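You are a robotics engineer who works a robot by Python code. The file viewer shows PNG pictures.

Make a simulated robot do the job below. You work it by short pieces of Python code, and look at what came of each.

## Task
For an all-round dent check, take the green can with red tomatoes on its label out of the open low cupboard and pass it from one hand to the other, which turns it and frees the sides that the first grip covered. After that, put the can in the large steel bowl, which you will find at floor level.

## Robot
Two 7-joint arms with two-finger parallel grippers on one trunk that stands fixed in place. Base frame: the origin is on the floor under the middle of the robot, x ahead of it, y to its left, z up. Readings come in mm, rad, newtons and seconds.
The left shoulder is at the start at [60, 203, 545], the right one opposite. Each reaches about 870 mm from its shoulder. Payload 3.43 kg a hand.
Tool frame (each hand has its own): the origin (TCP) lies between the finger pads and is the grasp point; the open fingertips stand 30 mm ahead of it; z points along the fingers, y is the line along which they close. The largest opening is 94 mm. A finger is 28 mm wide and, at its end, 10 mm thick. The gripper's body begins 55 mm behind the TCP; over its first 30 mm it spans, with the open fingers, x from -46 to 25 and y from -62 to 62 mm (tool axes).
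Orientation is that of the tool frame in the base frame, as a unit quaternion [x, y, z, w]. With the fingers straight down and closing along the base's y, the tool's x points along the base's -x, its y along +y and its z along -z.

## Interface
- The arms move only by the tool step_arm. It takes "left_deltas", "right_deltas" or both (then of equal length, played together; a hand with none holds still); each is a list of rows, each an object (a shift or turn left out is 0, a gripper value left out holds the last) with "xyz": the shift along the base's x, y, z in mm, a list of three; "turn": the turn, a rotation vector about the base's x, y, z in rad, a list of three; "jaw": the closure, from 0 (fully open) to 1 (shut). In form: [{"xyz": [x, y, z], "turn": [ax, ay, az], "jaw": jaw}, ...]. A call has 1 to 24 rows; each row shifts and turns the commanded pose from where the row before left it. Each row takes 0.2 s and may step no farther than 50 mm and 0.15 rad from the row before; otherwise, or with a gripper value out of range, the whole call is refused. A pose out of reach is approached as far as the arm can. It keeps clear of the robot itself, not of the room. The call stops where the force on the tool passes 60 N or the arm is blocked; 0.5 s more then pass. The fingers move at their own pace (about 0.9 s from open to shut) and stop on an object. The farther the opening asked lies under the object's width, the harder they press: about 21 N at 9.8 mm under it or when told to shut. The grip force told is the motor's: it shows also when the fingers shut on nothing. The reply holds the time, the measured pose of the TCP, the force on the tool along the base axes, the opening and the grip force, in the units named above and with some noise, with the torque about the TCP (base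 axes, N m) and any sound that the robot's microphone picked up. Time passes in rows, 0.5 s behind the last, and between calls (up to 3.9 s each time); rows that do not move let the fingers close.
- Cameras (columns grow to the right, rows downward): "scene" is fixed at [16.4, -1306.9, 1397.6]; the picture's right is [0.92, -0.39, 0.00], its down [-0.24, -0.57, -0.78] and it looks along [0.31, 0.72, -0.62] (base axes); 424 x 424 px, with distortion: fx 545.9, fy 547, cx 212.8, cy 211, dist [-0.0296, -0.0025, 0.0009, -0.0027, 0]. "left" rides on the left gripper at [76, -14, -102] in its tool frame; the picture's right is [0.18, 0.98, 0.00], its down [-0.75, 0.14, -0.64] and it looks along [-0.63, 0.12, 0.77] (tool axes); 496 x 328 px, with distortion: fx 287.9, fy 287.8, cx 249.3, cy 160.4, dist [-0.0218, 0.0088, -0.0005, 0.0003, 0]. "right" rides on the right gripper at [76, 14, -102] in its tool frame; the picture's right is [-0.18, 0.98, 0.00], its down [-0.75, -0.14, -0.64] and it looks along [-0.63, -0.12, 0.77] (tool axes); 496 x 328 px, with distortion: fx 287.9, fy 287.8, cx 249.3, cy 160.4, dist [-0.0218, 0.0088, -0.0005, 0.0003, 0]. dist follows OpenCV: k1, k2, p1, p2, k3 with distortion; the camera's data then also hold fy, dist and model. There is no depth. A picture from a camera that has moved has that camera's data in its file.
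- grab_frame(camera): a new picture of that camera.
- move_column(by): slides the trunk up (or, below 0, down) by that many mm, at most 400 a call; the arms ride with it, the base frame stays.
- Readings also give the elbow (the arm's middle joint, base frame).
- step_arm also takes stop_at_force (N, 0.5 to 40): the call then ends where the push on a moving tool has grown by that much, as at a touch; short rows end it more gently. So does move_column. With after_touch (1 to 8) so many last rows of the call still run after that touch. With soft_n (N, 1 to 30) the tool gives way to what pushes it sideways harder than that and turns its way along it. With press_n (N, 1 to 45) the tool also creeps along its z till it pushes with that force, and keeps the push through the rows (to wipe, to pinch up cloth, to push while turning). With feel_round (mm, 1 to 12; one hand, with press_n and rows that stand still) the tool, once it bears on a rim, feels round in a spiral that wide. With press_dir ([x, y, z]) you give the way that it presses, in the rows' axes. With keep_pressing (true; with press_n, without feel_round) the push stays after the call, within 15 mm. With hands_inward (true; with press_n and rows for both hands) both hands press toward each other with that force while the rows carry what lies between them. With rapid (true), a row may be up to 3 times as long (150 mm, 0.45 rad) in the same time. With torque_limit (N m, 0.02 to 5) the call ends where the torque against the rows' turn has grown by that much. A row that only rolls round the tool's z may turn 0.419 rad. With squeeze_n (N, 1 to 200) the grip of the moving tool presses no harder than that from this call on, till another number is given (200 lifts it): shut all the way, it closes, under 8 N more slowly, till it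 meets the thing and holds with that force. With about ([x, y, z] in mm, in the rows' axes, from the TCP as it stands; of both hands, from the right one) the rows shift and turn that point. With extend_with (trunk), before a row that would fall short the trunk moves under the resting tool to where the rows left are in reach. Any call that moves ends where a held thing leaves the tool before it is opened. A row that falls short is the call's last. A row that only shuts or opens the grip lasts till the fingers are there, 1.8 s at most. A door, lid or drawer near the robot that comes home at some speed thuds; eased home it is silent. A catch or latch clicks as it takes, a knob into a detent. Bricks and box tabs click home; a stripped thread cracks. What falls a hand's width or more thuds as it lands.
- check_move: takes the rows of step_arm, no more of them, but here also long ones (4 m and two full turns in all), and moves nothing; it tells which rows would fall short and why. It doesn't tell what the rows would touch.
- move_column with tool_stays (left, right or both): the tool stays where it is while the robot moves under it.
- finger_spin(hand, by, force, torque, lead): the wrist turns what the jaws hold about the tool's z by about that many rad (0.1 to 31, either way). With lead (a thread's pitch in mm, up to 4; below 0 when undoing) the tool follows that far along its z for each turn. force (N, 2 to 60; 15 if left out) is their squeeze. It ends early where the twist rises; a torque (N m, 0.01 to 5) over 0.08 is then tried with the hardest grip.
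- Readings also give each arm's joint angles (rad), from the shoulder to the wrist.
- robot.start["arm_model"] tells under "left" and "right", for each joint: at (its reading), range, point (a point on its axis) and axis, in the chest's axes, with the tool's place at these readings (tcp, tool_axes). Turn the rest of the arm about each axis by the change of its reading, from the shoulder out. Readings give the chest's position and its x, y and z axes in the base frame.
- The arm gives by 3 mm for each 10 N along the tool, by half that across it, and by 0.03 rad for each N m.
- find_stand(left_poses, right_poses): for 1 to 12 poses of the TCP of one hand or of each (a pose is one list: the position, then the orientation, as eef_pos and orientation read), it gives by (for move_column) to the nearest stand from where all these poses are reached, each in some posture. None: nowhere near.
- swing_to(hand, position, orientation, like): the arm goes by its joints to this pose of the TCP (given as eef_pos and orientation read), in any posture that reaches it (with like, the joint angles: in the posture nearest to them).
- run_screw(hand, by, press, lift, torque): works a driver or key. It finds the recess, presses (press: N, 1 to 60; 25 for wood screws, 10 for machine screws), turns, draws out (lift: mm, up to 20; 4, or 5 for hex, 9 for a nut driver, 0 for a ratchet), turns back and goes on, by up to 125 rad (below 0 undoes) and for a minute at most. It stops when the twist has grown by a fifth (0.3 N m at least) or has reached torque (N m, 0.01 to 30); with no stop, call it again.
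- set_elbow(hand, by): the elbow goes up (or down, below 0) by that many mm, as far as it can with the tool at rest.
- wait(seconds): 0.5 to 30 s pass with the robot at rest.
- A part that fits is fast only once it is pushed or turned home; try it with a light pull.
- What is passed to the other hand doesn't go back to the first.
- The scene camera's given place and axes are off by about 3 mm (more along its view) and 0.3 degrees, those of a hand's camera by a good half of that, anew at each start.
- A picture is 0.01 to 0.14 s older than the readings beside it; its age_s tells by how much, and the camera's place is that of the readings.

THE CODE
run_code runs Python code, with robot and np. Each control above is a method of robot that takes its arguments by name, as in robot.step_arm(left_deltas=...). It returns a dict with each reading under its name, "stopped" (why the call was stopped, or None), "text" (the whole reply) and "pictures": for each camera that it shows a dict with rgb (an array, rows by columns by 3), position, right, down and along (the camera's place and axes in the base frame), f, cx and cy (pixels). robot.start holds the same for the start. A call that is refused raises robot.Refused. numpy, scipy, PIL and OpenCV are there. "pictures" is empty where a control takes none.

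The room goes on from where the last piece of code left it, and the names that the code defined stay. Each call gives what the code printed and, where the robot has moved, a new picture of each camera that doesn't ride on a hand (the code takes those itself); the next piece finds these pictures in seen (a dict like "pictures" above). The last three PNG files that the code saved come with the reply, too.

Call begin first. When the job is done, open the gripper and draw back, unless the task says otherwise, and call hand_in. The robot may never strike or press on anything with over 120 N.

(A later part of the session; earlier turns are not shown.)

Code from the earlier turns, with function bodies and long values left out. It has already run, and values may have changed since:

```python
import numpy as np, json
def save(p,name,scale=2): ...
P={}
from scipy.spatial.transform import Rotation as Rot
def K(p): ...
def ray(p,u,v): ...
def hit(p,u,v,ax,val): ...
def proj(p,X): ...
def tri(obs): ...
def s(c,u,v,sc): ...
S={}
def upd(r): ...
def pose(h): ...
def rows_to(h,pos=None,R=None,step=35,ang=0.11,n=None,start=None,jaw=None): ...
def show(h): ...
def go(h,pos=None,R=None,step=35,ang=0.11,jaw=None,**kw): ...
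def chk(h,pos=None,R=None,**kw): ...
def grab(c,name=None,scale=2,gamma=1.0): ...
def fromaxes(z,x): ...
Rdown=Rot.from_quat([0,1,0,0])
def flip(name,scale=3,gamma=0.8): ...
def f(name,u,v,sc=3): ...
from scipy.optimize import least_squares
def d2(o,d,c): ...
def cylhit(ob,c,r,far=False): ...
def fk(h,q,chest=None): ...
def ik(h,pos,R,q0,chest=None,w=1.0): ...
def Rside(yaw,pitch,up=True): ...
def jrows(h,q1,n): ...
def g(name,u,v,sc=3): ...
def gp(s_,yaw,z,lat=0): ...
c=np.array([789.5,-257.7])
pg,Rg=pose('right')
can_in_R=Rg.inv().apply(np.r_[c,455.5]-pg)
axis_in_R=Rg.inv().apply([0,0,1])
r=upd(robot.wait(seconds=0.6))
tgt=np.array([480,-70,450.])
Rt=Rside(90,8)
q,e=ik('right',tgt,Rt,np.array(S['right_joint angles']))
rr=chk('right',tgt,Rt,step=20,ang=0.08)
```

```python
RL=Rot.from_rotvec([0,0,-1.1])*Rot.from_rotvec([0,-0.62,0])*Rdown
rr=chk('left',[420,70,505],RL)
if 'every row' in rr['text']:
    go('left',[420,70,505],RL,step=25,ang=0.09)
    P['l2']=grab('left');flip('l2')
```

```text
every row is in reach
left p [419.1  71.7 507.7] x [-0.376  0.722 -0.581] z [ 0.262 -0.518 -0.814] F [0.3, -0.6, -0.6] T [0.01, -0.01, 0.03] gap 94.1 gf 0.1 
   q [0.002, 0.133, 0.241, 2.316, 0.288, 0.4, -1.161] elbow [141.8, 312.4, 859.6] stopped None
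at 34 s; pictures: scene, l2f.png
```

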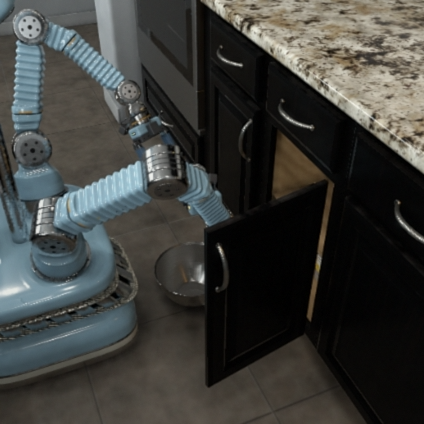

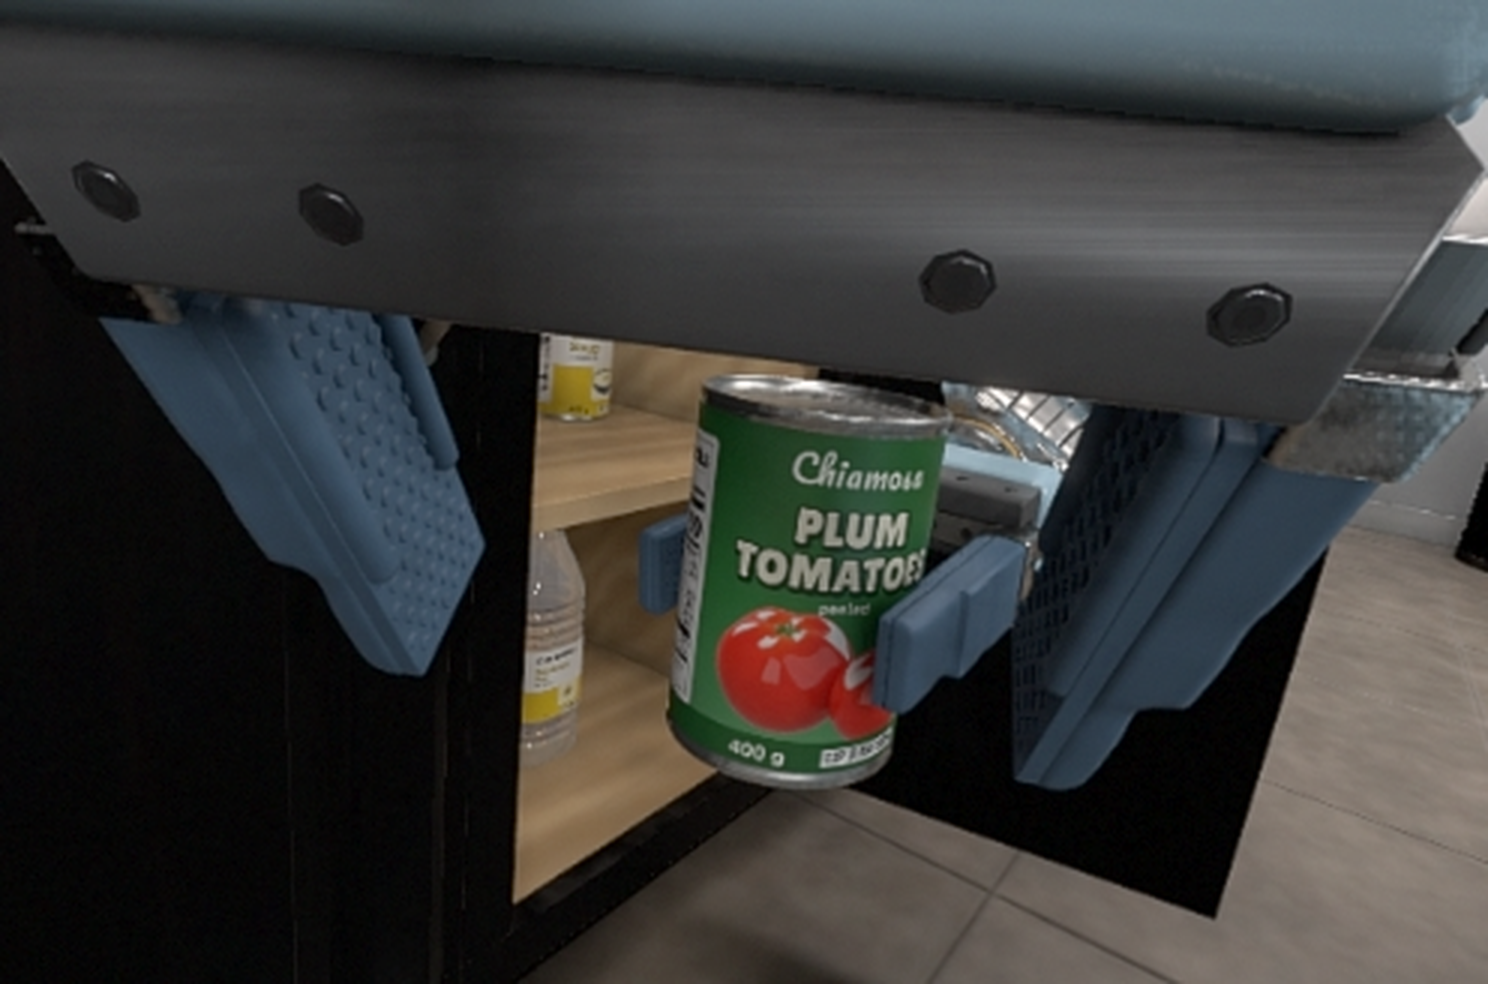

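```python
pr,Rr=pose('right');cc=pr+Rr.apply(can_in_R);print('pred can centre',cc,Rr.apply(axis_in_R))
sl=[f('l2',699,410),f('l2',668,715),f('l2',947,440),f('l2',893,745)]
res=least_squares(lambda x:[abs(d2(*ray(*s_),x[:2]))-36.3 for s_ in sl],cc[:2]);print(res.x,res.fun)
print('top',cylhit(f('l2',815,417),res.x,36.8),cylhit(f('l2',825,380),res.x,36.8,True),'bot',cylhit(f('l2',785,787),res.x,36.5))
go('left',[440,40,610],Rdown,step=25,ang=0.09)
go('left',[440,-55,600],Rdown,step=20)
P['l3']=grab('left');flip('l3')
```

```text
pred can centre [479.049 -61.468 456.86 ] [-0.003 -0.009  1.   ]
[474.293 -48.851] [ 0.016 -0.016 -0.093  0.092]
top [458.131 -15.789 514.82 ] [493.034 -80.521 516.192] bot [453.239 -19.035 409.213]
left p [439.1  39.5 610.6] x [-1.     0.01  -0.002] z [ 0.002  0.004 -1.   ] F [-0.2, 0.3, 0.3] T [0.04, -0.01, -0.03] gap 94.1 gf 0.0 
   q [-0.56, 0.349, 0.028, 1.684, -0.314, 1.318, 0.686] elbow [187.0, 234.1, 860.9] stopped None
left p [440.8 -56.7 598.8] x [-1.     0.004  0.004] z [-0.004 -0.002 -1.   ] F [-0.4, -0.4, 0.9] T [0.02, 0.01, -0.05] gap 94.1 gf 0.1 
   q [-0.675, 0.541, 0.063, 1.522, -0.297, 1.332, 0.84] elbow [220.1, 176.6, 844.8] stopped None
at 39 s; pictures: scene, l3f.png
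```

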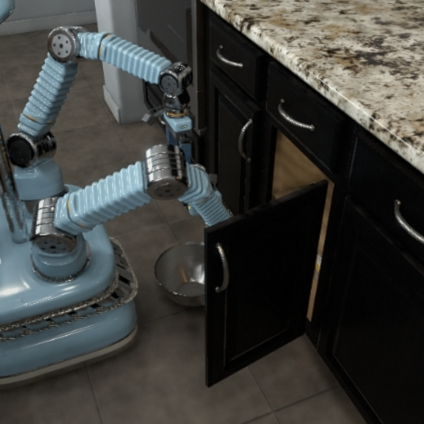

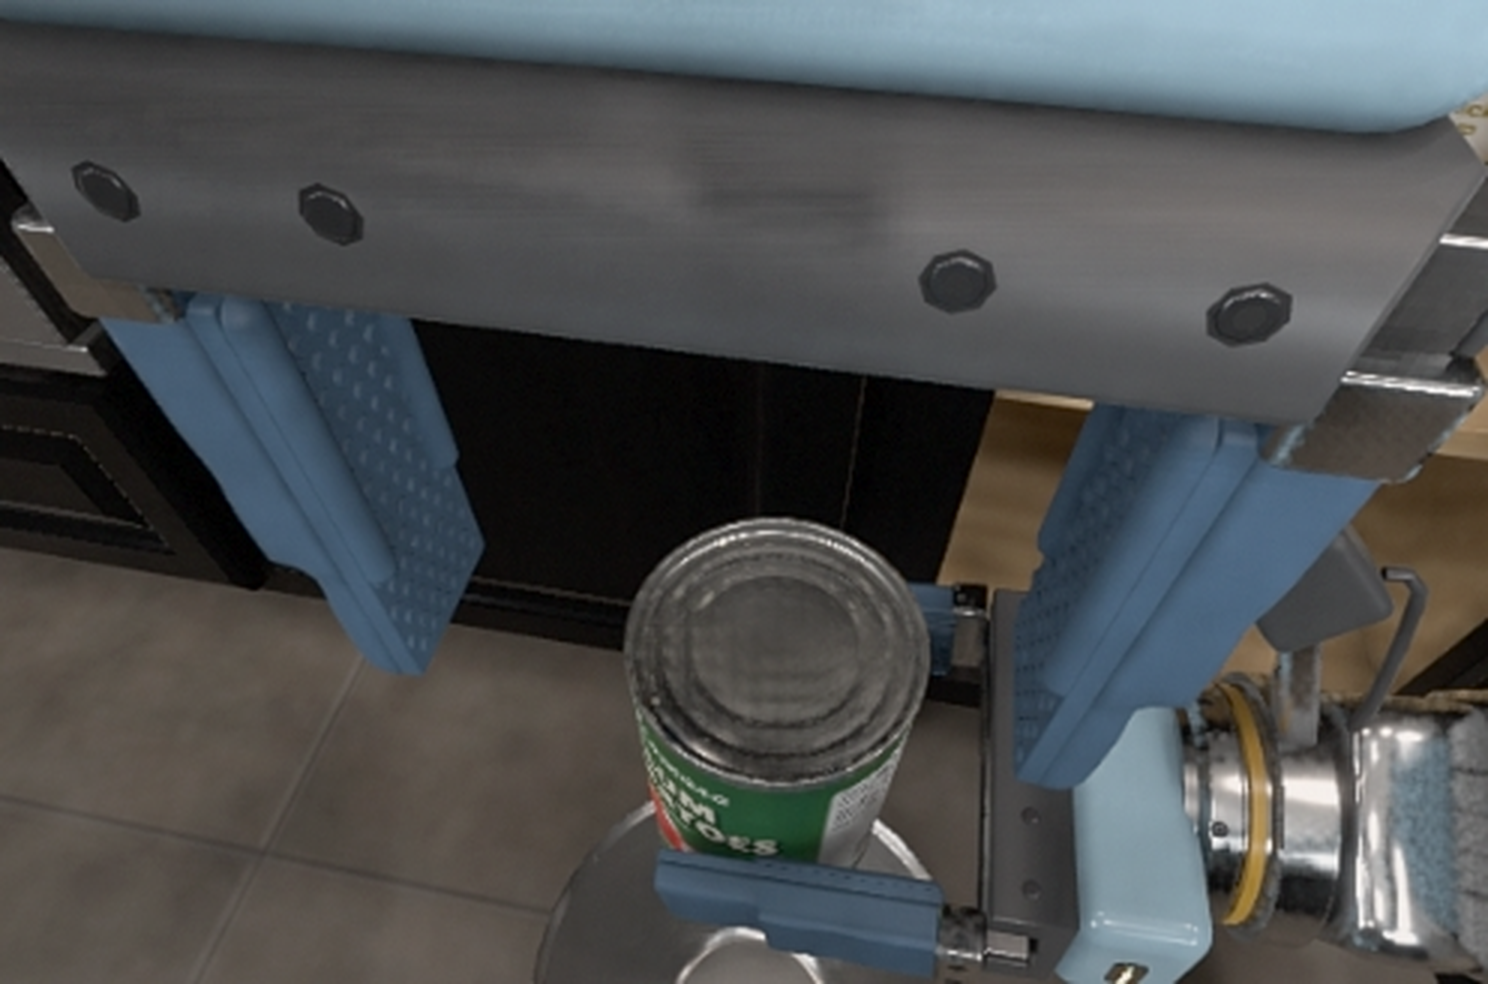

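```python
rim3=[f('l3',*a) for a in [(780,517),(700,537),(645,590),(624,650),(636,705),(860,541),(910,590),(931,650),(918,705)]]
rim3n=[f('l3',*a) for a in [(690,753),(770,776),(850,762)]]
def fitall(x):
    e=[abs(d2(*ray(*s_),x[:2]))-(x[2]-0.5) for s_ in sl]
    e+=[np.linalg.norm(hit(*o,2,x[3])[:2]-x[:2])-x[2] for o in rim3+rim3n]
    e+=[(cylhit(f('l2',815,417),x[:2],x[2])[2]-x[3])]
    return e
res=least_squares(fitall,[476,-55,37,514]);print(res.x,res.fun)
for zt in (508,512,516):
    r2=least_squares(lambda x:[np.linalg.norm(hit(*o,2,zt)[:2]-x[:2])-x[2] for o in rim3+rim3n],[476,-55,37]);print(zt,r2.x)
print('palm edge',[hit(*f('l3',u,v),2,480) for u,v in [(993,595),(985,920)]])
print('fingertip',hit(*f('l3',660,852),2,460),pr+Rr.apply([14,-38.7,30]))
print('cam',hit(*f('l3',1255,625),2,545),hit(*f('l3',1285,650),2,555))
print('fingertips of left',pose('left')[1].inv().apply(hit(*f('l3',428,672),2,pose('left')[0][2]-30)-pose('left')[0]),pose('left')[1].inv().apply(hit(*f('l3',1016,778),2,pose('left')[0][2]-30)-pose('left')[0]))
```

```text
[478.927 -58.285  38.034 512.079] [ 0.821  0.787 -0.354 -0.161 -0.186 -1.181 -1.257  0.614  1.486 -0.306
 -0.205  0.728  0.652  0.007 -0.681 -0.562  1.304]
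508 [481.026 -58.22   38.756]
512 [478.632 -58.453  37.956]
516 [476.238 -58.686  37.157]
palm edge [array([ 523.606, -119.569,  480.   ]), array([ 428.97 , -117.566,  480.   ])]
fingertip [436.3  -34.51 460.  ] [440.705 -36.56  459.901]
cam [ 479.483 -159.855  545.   ] [ 467.291 -158.802  555.   ]
fingertips of left [14.593 53.031 29.952] [ 14.943 -46.367  30.153]
at 39 s; pictures: none, as the robot has not moved
```

```python
go('left',[479,-59.5,570],Rdown,step=15)
go('left',[479,-59.5,546],Rdown,step=6,stop_at_force=4)
P['l4']=grab('left');flip('l4');grab('right','r12',2,0.8);show('right')
```

```text
left p [481.3 -59.7 570.6] x [-1.    -0.008 -0.004] z [ 0.004 -0.006 -1.   ] F [-0.3, -0.5, 0.3] T [-0.03, -0.02, 0.02] gap 94.1 gf 0.1 
   q [-0.632, 0.642, 0.045, 1.438, -0.309, 1.293, 0.798] elbow [249.3, 159.5, 827.9] stopped None
left p [475.9 -59.8 546.6] x [-1.     0.002  0.004] z [-0.004  0.01  -1.   ] F [0.5, 1.0, -0.8] T [0.01, -0.01, 0.05] gap 94.1 gf 0.2 
   q [-0.63, 0.658, 0.038, 1.489, -0.319, 1.241, 0.805] elbow [251.1, 155.3, 827.5] stopped None
right p [479.2 -68.7 449.9] x [0.001 0.13  0.992] z [ 0.01   0.992 -0.13 ] F [0.0, 0.0, -4.7] T [-0.03, -0.03, 0.0] gap 77.5 gf 21.4 
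   q [0.316, 0.73, 0.138, 1.967, 1.122, 1.15, 0.499] elbow [304.0, -350.6, 737.3] stopped None
at 42 s; pictures: scene, l4f.png, r12.png
```

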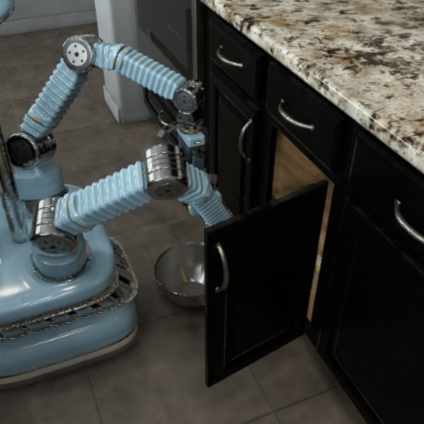

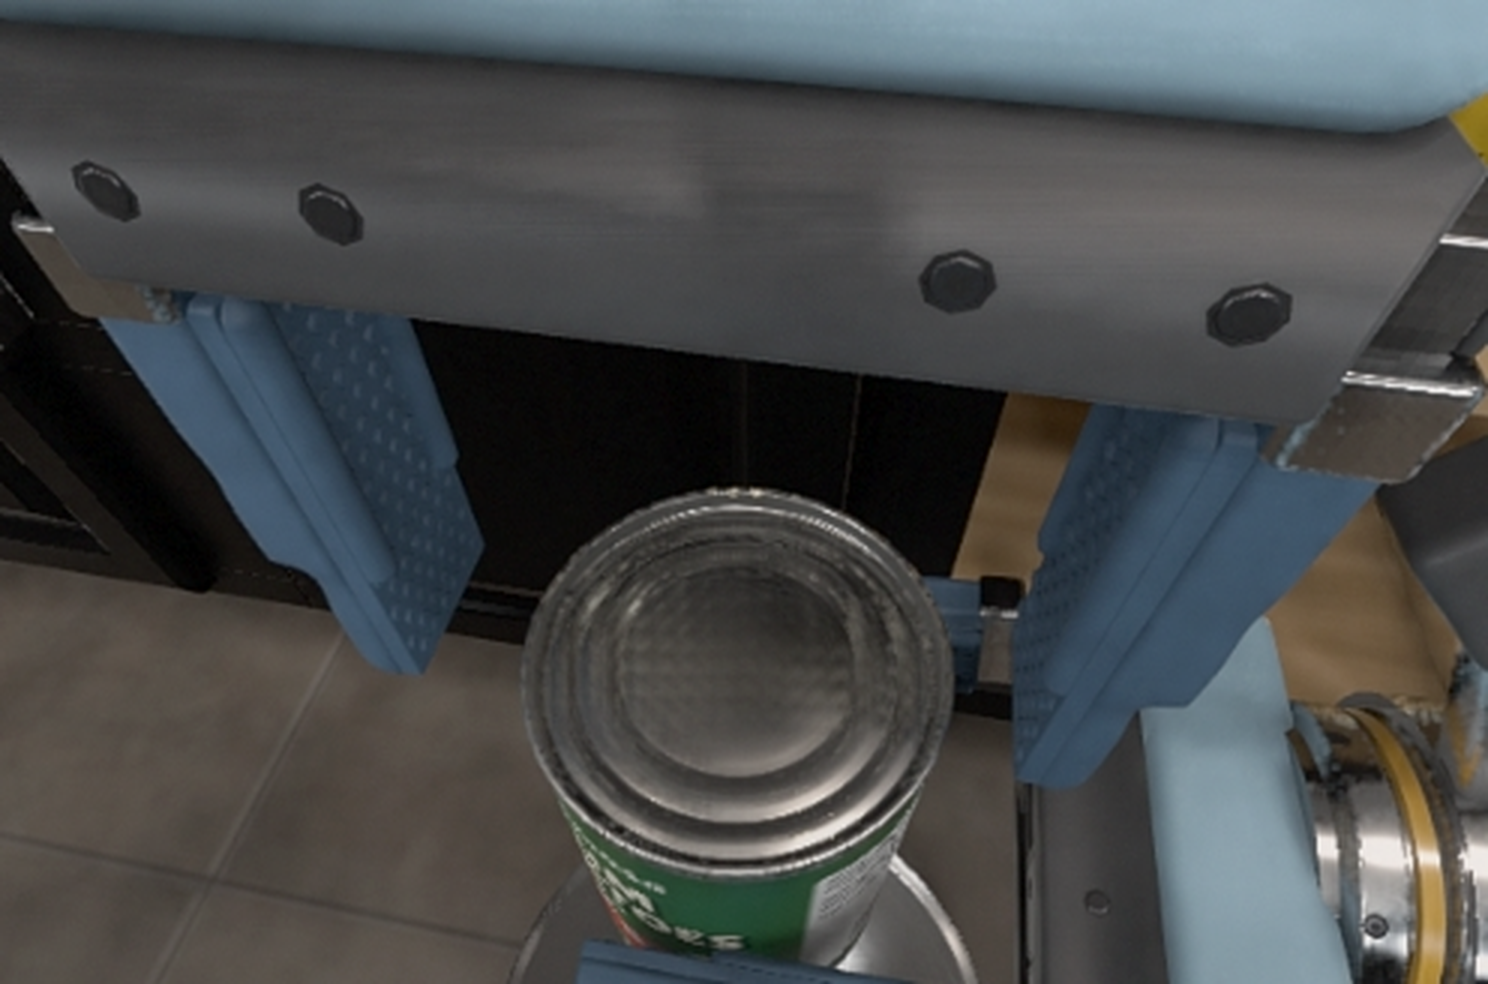

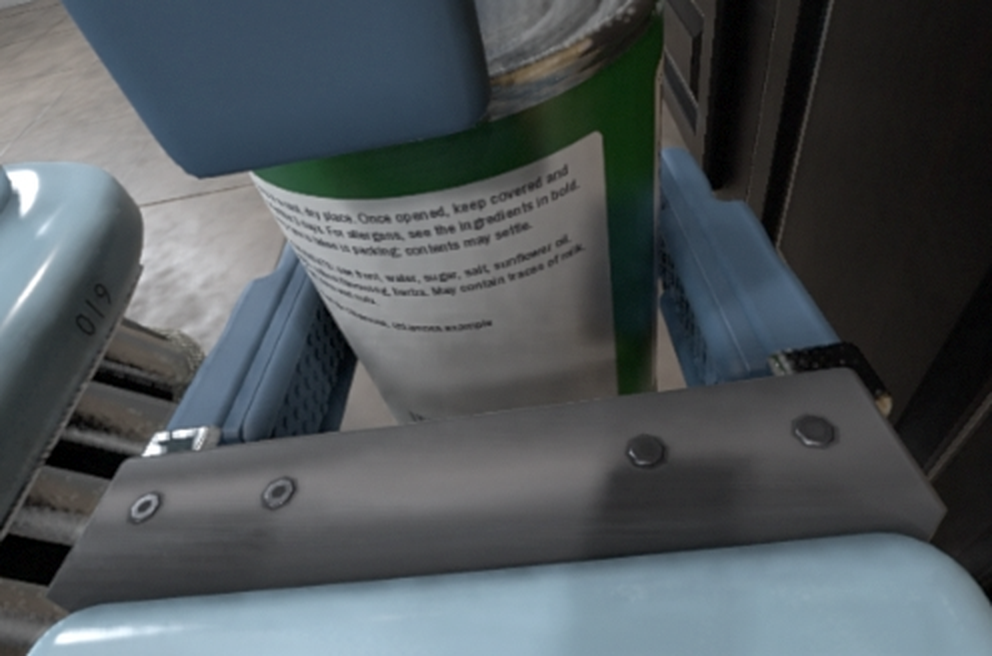

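```python
rim4=[f('l4',*a) for a in [(740,487),(640,512),(565,568),(521,680),(545,770),(840,512),(915,575),(953,670),(935,755),(640,850),(740,876),(850,845)]]
r2=least_squares(lambda x:[np.linalg.norm(hit(*o,2,x[2])[:2]-x[:2])-38 for o in rim4],[476,-55,512]);print(r2.x,r2.fun)
pl,Rl=pose('left')
print('lid in left tool',Rl.inv().apply(r2.x-pl))
for zz in (26,30):
    a=[hit(*f('l4',u,v),2,pl[2]-zz) for u,v in [(428,670),(484,545),(1016,778),(1014,640)]]
    print([Rl.inv().apply(x-pl) for x in a])
```

```text
[477.721 -58.672 514.418] [ 0.656 -0.329 -0.163  0.112  0.053  0.002 -0.429  0.084 -0.101 -0.422
  0.405  0.102]
lid in left tool [-1.947  0.81  32.184]
[array([14.469, 50.666, 26.566]), array([-12.189,  51.07 ,  26.463]), array([ 15.64 , -46.178,  25.603]), array([ -9.115, -46.195,  25.503])]
[array([12.602, 52.662, 30.579]), array([-14.882,  53.079,  30.473]), array([ 13.809, -47.18 ,  29.585]), array([-11.712, -47.197,  29.483])]
at 42 s; pictures: none, as the robot has not moved
```

```python
r=upd(robot.step_arm(left_deltas=[{'xyz':[2,-1,-3],'jaw':0.05}]));show('left')
r=upd(robot.step_arm(left_deltas=[{'xyz':[0,0,-4.5]}]*8,stop_at_force=3));show('left');show('right')
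P['l5']=grab('left');flip('l5');grab('right','r13',2,0.7);
```

```text
left p [478.  -60.3 544.3] x [-1.     0.002 -0.002] z [ 0.002  0.008 -1.   ] F [0.7, -0.6, 0.1] T [0.02, -0.01, -0.01] gap 89.2 gf 0.1 
   q [-0.63, 0.66, 0.038, 1.494, -0.323, 1.227, 0.806] elbow [251.1, 155.3, 827.5] stopped None
left p [478.5 -59.9 506.6] x [-1.     0.002 -0.002] z [ 0.002  0.008 -1.   ] F [-0.7, 0.1, 0.4] T [0.0, 0.0, 0.03] gap 89.2 gf 0.0 
   q [-0.616, 0.695, 0.026, 1.555, -0.337, 1.129, 0.817] elbow [260.4, 151.7, 817.0] stopped None
right p [479.2 -68.7 449.9] x [0.001 0.132 0.991] z [ 0.008  0.991 -0.132] F [0.8, 0.2, -4.2] T [-0.02, -0.02, 0.01] gap 77.5 gf 20.6 
   q [0.316, 0.73, 0.138, 1.967, 1.122, 1.15, 0.499] elbow [304.0, -350.6, 737.3] stopped None
at 45 s; pictures: scene, l5f.png, r13.png
```

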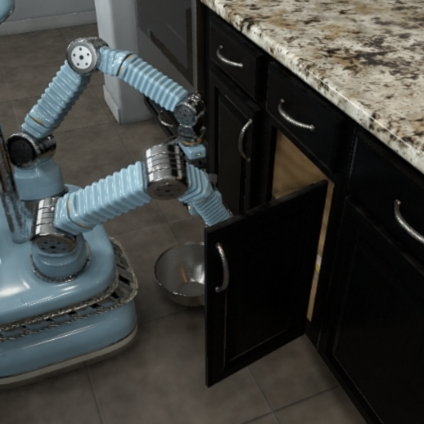

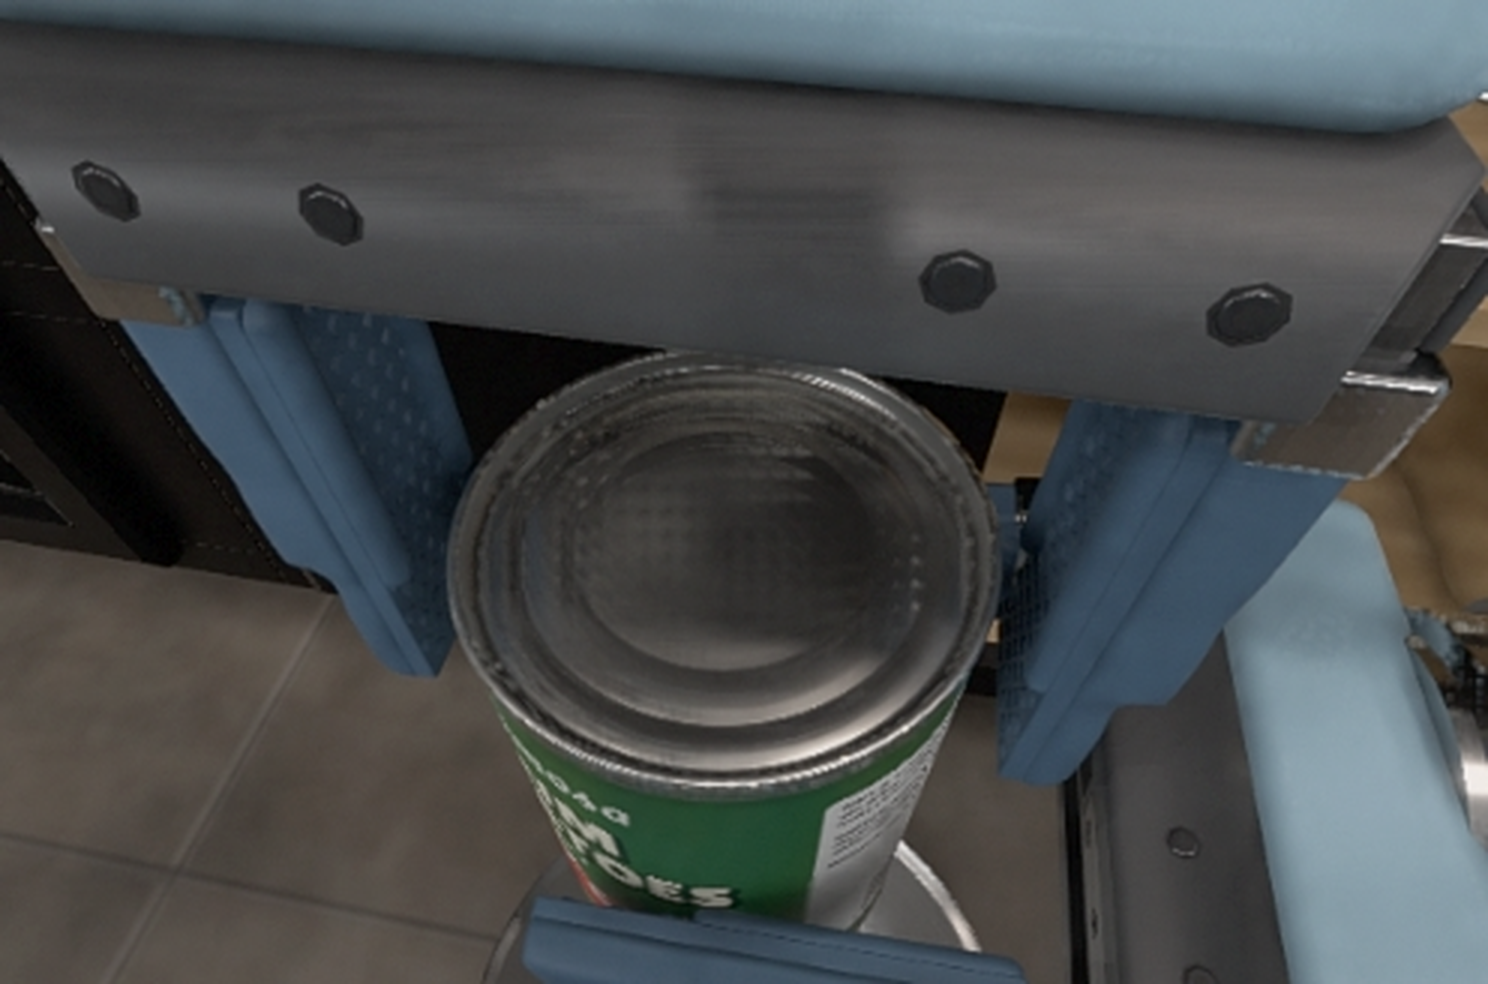

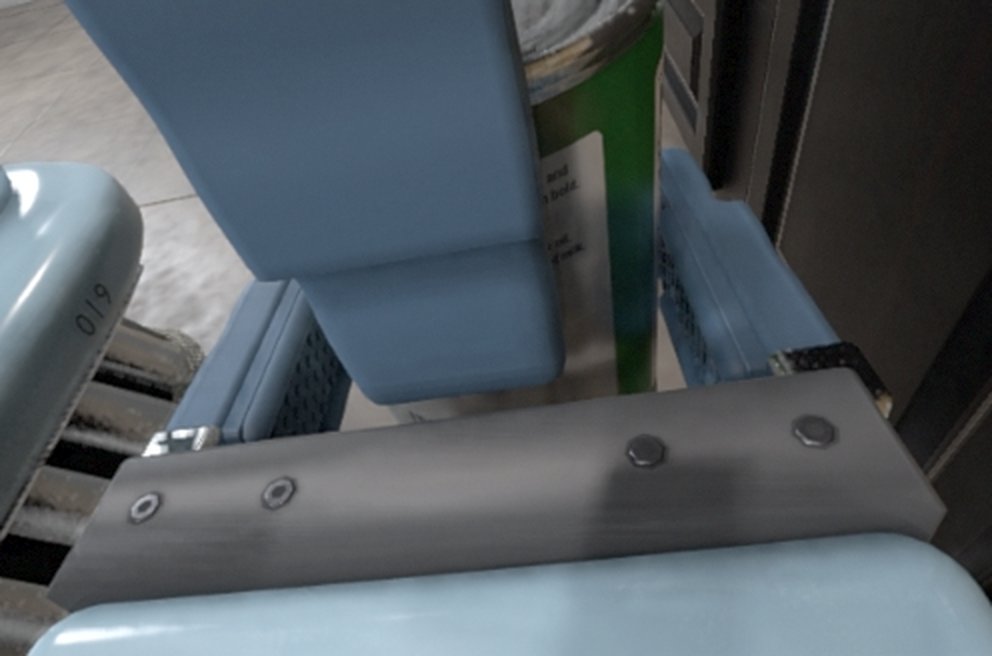

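```python
r=upd(robot.step_arm(left_deltas=[{'xyz':[0,0,-2]}]*2,stop_at_force=3));show('left')
r=upd(robot.step_arm(left_deltas=[{'jaw':1.0},{},{},{}]));show('left');show('right')
P['l6']=grab('left');flip('l6',2)
```

```text
left p [477.5 -59.3 502.9] x [-1.     0.002 -0.002] z [ 0.002  0.008 -1.   ] F [-0.6, 0.4, -0.2] T [-0.02, -0.03, 0.01] gap 89.2 gf 0.0 
   q [-0.616, 0.696, 0.024, 1.562, -0.337, 1.121, 0.819] elbow [261.1, 149.0, 820.5] stopped None
left p [478.4 -61.  503.8] x [-1.     0.002 -0.002] z [ 0.002  0.008 -1.   ] F [0.6, 0.4, 0.3] T [-0.04, -0.05, 0.0] gap 76.2 gf 20.6 
   q [-0.616, 0.698, 0.024, 1.557, -0.337, 1.124, 0.819] elbow [260.2, 148.4, 818.3] stopped None
right p [479.  -68.7 450. ] x [-0.001  0.129  0.992] z [ 0.005  0.992 -0.129] F [-1.6, -0.3, -3.4] T [-0.03, -0.02, 0.0] gap 77.5 gf 20.6 
   q [0.316, 0.73, 0.138, 1.967, 1.122, 1.15, 0.499] elbow [304.0, -350.6, 737.3] stopped None
at 47 s; pictures: scene, l6f.png
```

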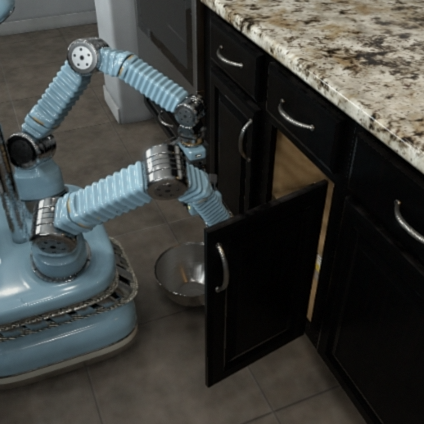

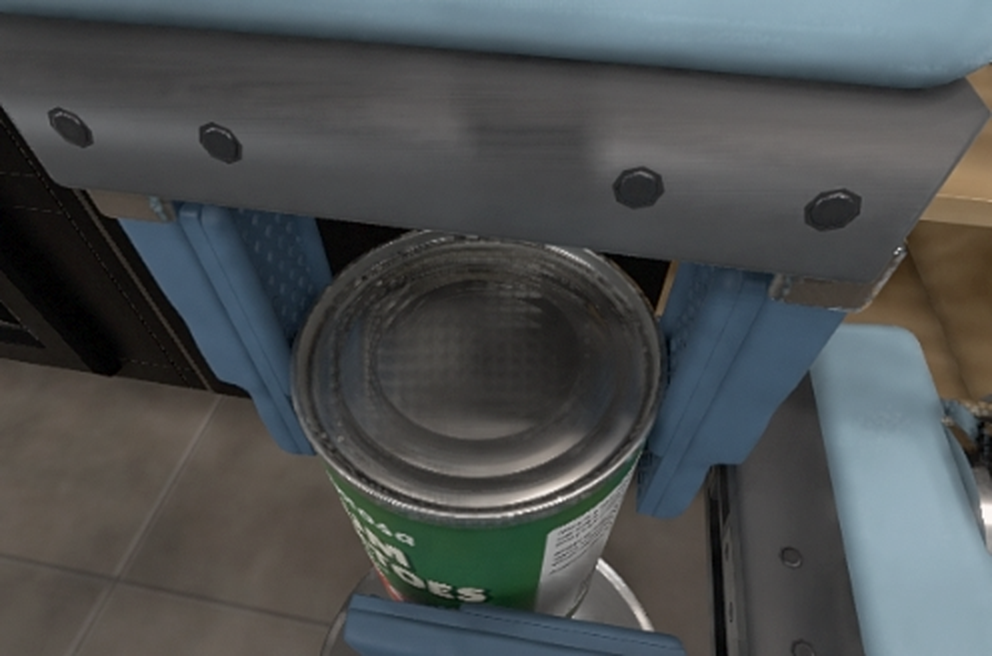

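```python
r=upd(robot.step_arm(right_deltas=[{'jaw':0.0},{},{},{}]));show('left');show('right')
r=upd(robot.wait(seconds=0.6));print(r['left_mean force'],r['right_mean force'])
if r['left_mean force'][2]<-3:
    go('right',pose('right')[0]+[0,-90,0],step=12,stop_at_force=5)
P['l7']=grab('left');flip('l7',2);grab('right','r14',2,0.8);show('left')
```

```text
left p [479.3 -60.  502.5] x [-1.     0.002  0.   ] z [ 0.     0.008 -1.   ] F [-0.5, -0.6, -0.2] T [-0.04, 0.0, 0.04] gap 76.2 gf 20.9 
   q [-0.616, 0.7, 0.024, 1.56, -0.337, 1.122, 0.819] elbow [261.2, 149.3, 815.2] stopped None
right p [478.6 -68.7 449.6] x [0.003 0.135 0.991] z [ 0.007  0.991 -0.135] F [-0.8, -0.6, 0.1] T [0.0, 0.02, -0.01] gap 93.7 gf 0.1 
   q [0.314, 0.728, 0.136, 1.969, 1.119, 1.147, 0.506] elbow [304.4, -352.7, 737.6] stopped None
[-0.01, -0.33, -0.01] [0.32, -0.1, 0.15]
left p [479.3 -60.  502.5] x [-1.     0.002  0.   ] z [ 0.     0.008 -1.   ] F [-0.1, -0.3, -0.3] T [-0.02, -0.02, -0.02] gap 76.2 gf 21.1 
   q [-0.616, 0.7, 0.024, 1.56, -0.337, 1.122, 0.819] elbow [261.2, 149.3, 815.2] stopped None
at 48 s; pictures: scene, l7f.png, r14.png
```

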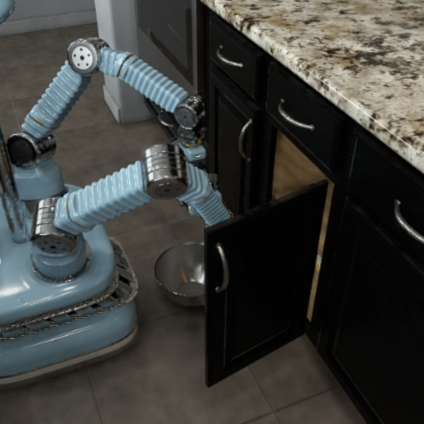

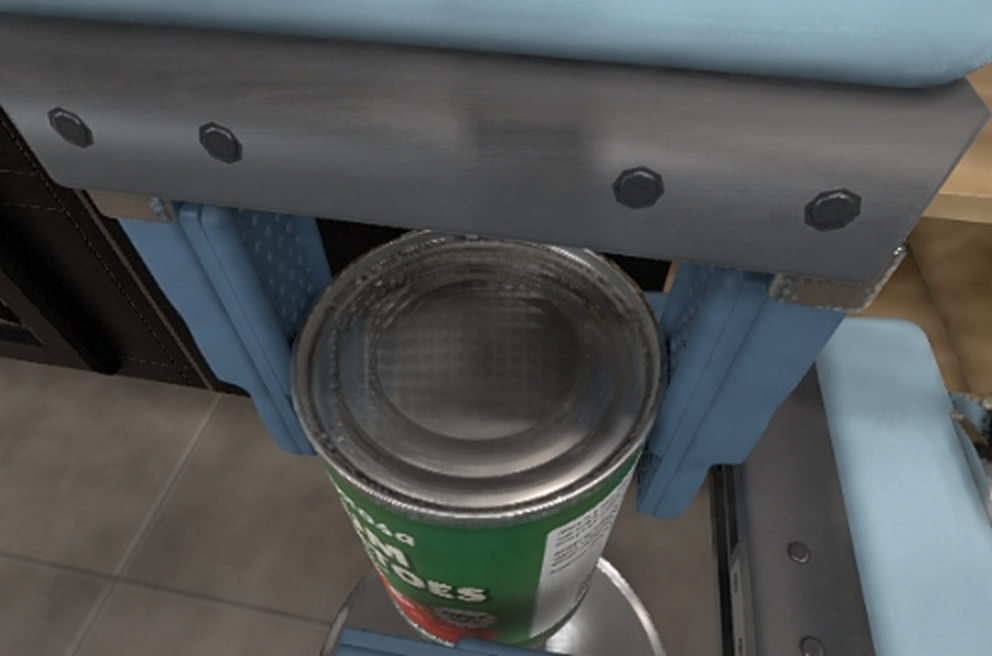

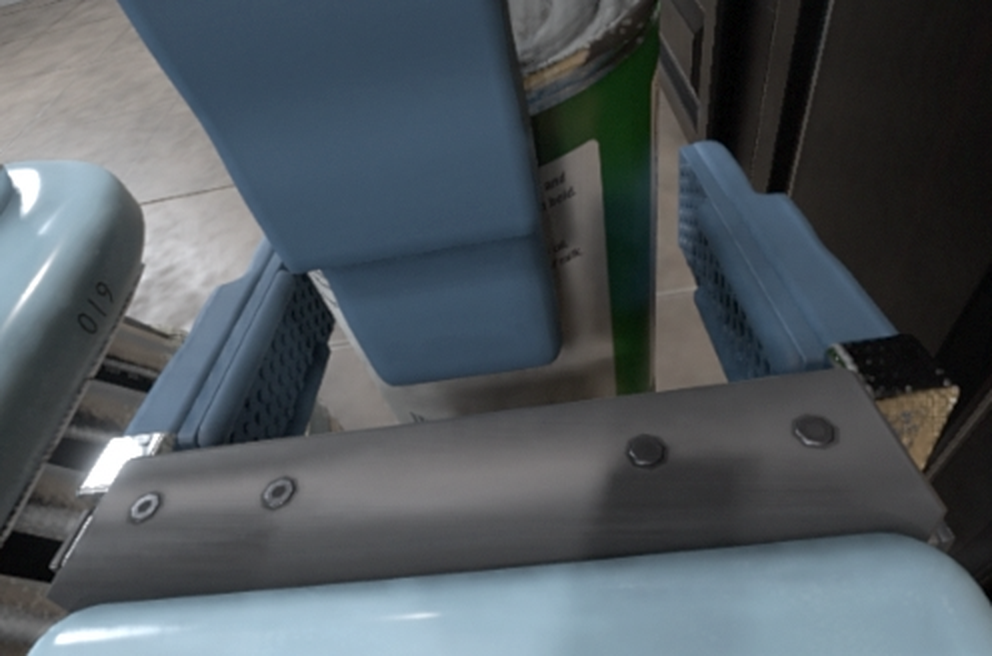

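```python
print(r['text'])
r=go('right',pose('right')[0]+[0,-85,0],step=12,stop_at_force=5);show('left')
P['l8']=grab('left');flip('l8',2);grab('right','r15',2,0.8);
```

```text
time_s: 48.3
left_eef_pos: [479.3, -60.0, 502.5]
left_orientation: [0.001, 1.0, 0.004, 0.0]
left_ft_force: [-0.1, -0.3, -0.3]
left_mean force: [-0.01, -0.33, -0.01]
left_wrist_torque: [-0.02, -0.02, -0.02]
left_finger_gap: 76.2
left_gripper_force: 21.1
left_joint angles: [-0.616, 0.7, 0.024, 1.56, -0.337, 1.122, 0.819]
left_elbow: [261.2, 149.3, 815.2]
right_eef_pos: [479.5, -69.3, 449.8]
right_orientation: [0.535, 0.531, 0.465, -0.465]
right_ft_force: [-0.3, -0.6, -0.3]
right_mean force: [0.32, -0.1, 0.15]
right_wrist_torque: [-0.02, -0.01, 0.01]
right_finger_gap: 93.7
right_gripper_force: 0.0
right_joint angles: [0.314, 0.726, 0.136, 1.967, 1.119, 1.148, 0.508]
right_elbow: [304.4, -352.7, 737.6]
trunk travel left (down, up): [-100.0, 150.0]
chest position: [2.6, -0.4, 542.7]
chest axes: [[1.0, 0.0, -0.003], [0.0, 1.0, 0.001], [0.003, -0.001, 1.0]]
right p [ 479.2 -153.1  448.1] x [0.005 0.136 0.991] z [ 0.008  0.991 -0.136] F [0.1, 1.4, 0.0] T [0.02, -0.02, 0.0] gap 93.7 gf 0.0 
   q [0.426, 0.695, 0.061, 1.88, 0.979, 1.319, 0.557] elbow [285.1, -376.7, 733.8] stopped None
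left p [479.3 -60.  502.6] x [-1.     0.002  0.   ] z [ 0.     0.008 -1.   ] F [0.1, 0.7, 0.3] T [-0.01, -0.01, -0.03] gap 76.2 gf 20.6 
   q [-0.614, 0.7, 0.024, 1.56, -0.337, 1.122, 0.817] elbow [261.2, 149.3, 815.2] stopped None
at 52 s; pictures: scene, l8f.png, r15.png
```

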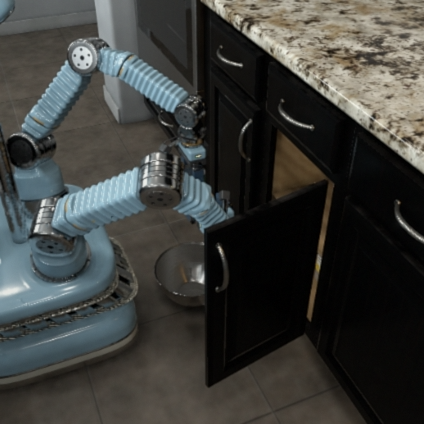

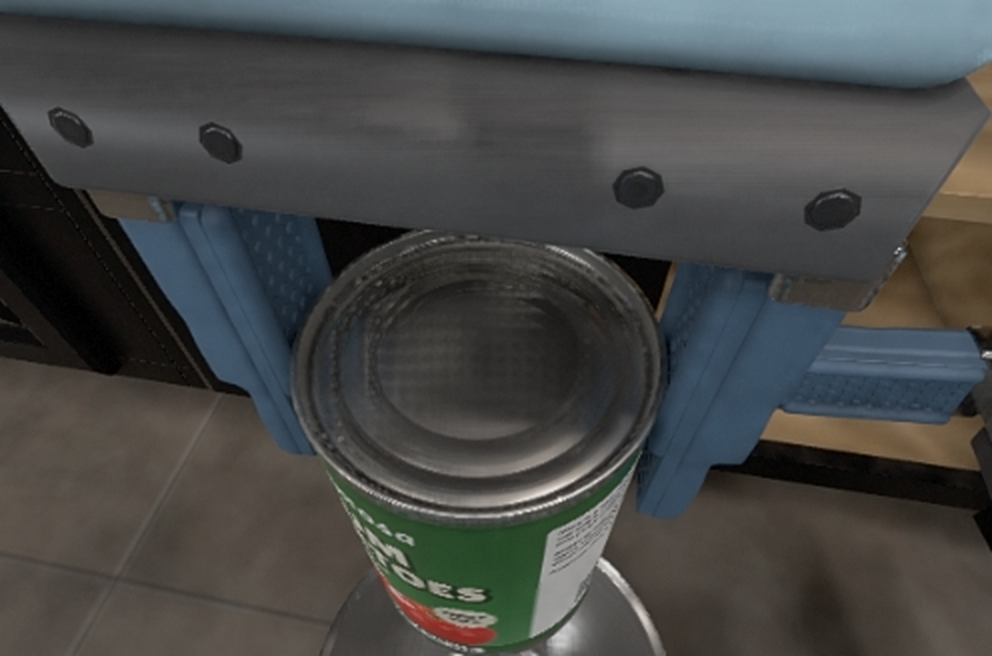

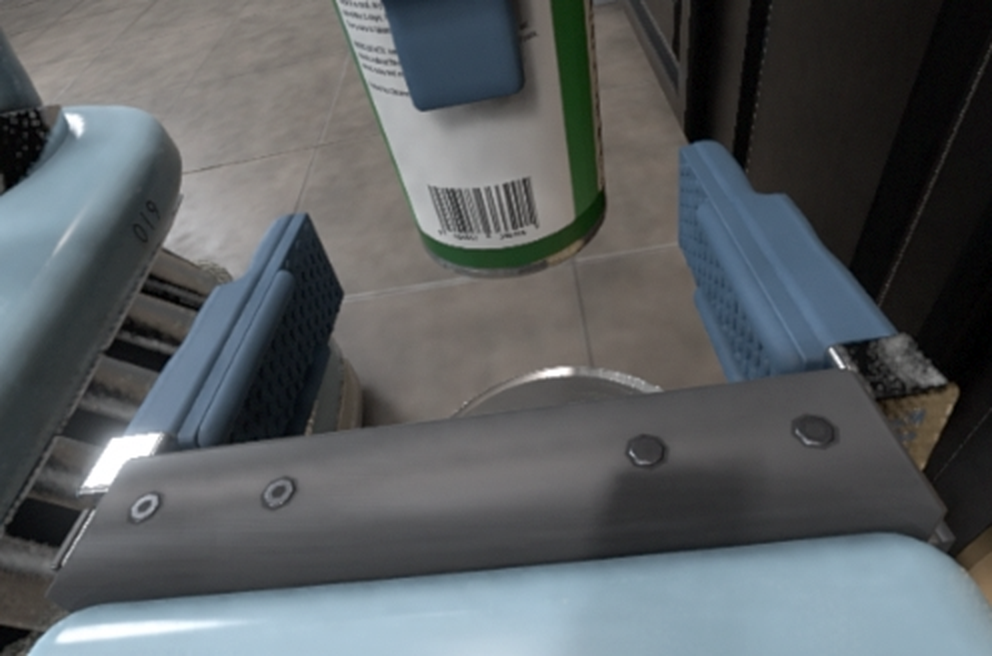

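```python
go('left',[479,-45,480],step=12)
go('left',None,Rot.from_rotvec([0,0,1.57])*Rdown,ang=0.12);grab('right','r16',2,0.8)
go('left',None,Rdown,ang=0.12)
go('left',None,Rot.from_rotvec([0,0,-1.57])*Rdown,ang=0.12);grab('right','r17',2,0.8);
```

```text
left p [477.7 -46.4 479.8] x [-1.     0.002  0.   ] z [ 0.     0.008 -1.   ] F [-0.6, -0.4, 0.0] T [0.03, 0.06, -0.01] gap 76.2 gf 21.1 
   q [-0.592, 0.695, 0.012, 1.63, -0.349, 1.051, 0.81] elbow [264.8, 157.5, 817.2] stopped None
left p [479.  -45.2 481.5] x [ 0.    -1.    -0.003] z [ 0.003  0.003 -1.   ] F [0.3, -0.5, -1.2] T [-0.01, 0.02, 0.01] gap 76.2 gf 21.2 
   q [-0.857, 0.723, -0.374, 1.632, -0.066, 1.007, 2.161] elbow [234.6, 113.3, 826.8] stopped None
left p [478.9 -45.  481.6] x [-1.    -0.002  0.006] z [-0.006  0.004 -1.   ] F [-0.8, -0.1, -0.5] T [0.02, 0.02, -0.01] gap 76.2 gf 21.0 
   q [-0.599, 0.693, -0.003, 1.625, -0.332, 1.052, 0.796] elbow [267.6, 154.1, 816.1] stopped None
left p [477.6 -46.1 480.8] x [0.006 1.    0.001] z [-0.007  0.001 -1.   ] F [-0.1, 0.4, -0.2] T [0.01, 0.03, -0.03] gap 76.2 gf 20.9 
   q [-0.356, 0.719, 0.344, 1.628, -0.559, 1.122, -0.611] elbow [292.2, 192.3, 799.5] stopped None
at 63 s; pictures: scene, r16.png, r17.png
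```

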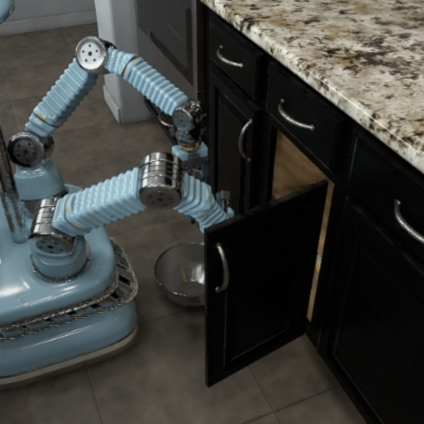

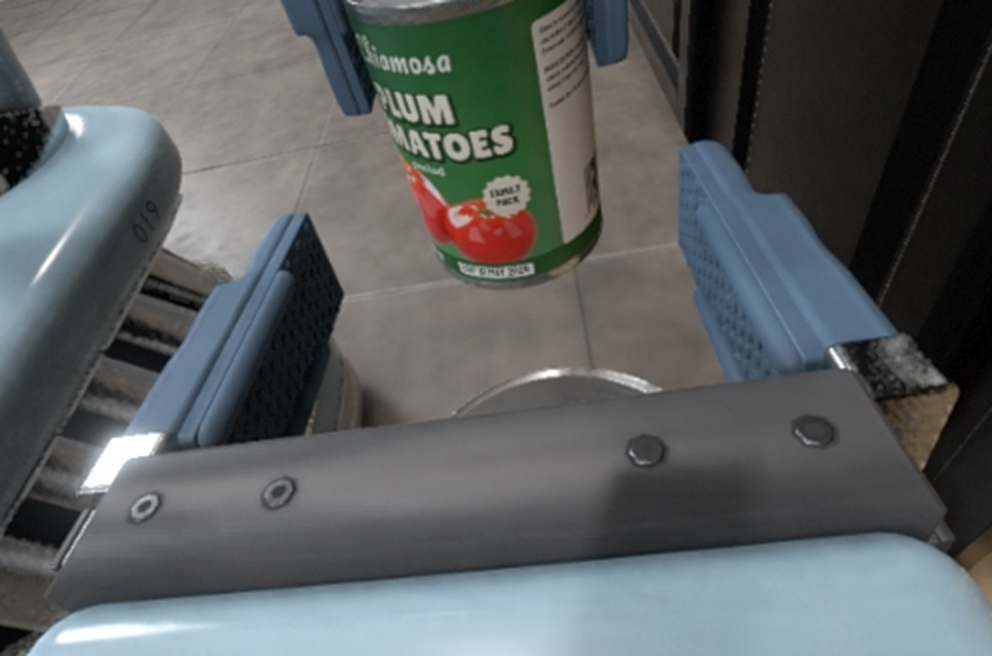

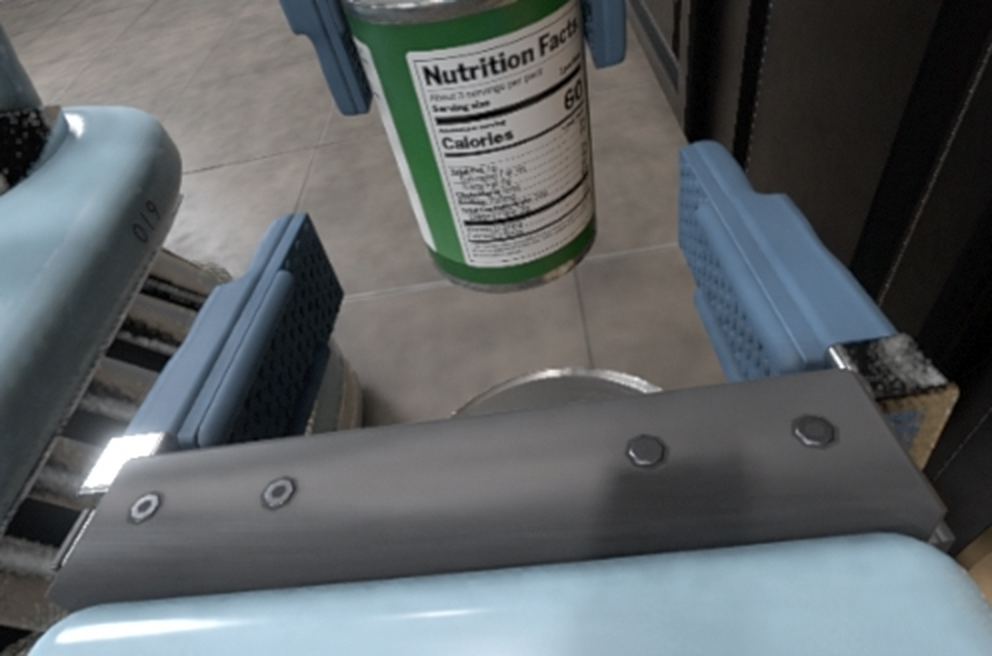

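```python
go('left',[479,-30,490],Rdown,ang=0.12)
tg=np.array([465,-230,410.]);Rt=Rside(55,42)
q,e=ik('right',tg,Rt,np.array(S['right_joint angles']));print(q,e,fk('right',q)[2][[3,5]])
rr=chk('right',tg,Rt,step=15,ang=0.08)
if 'every row' in rr['text']:
    go('right',tg,Rt,step=15,ang=0.08)
    grab('right','r18',3,0.8)
```

```text
left p [478.2 -28.8 490.9] x [-1.    -0.004 -0.006] z [ 0.006  0.002 -1.   ] F [-0.3, 0.0, 0.2] T [0.0, -0.04, -0.01] gap 76.2 gf 20.6 
   q [-0.576, 0.651, 0.0, 1.656, -0.344, 1.049, 0.785] elbow [257.9, 166.4, 824.4] stopped None
[ 0.361  0.359 -0.067  2.248  1.181  0.58   0.641] 0.005644046413573429 [[ 204.167 -361.99   814.653]
 [ 377.573 -354.733  547.202]]
every row is in reach
right p [ 465.1 -229.6  410.4] x [0.378 0.549 0.746] z [ 0.421  0.615 -0.666] F [-0.4, -0.1, 0.6] T [0.01, -0.02, 0.02] gap 93.7 gf 0.0 
   q [0.34, 0.354, -0.091, 2.248, 1.178, 0.593, 0.641] elbow [202.2, -360.6, 816.5] stopped None
at 69 s; pictures: scene, r18.png
```

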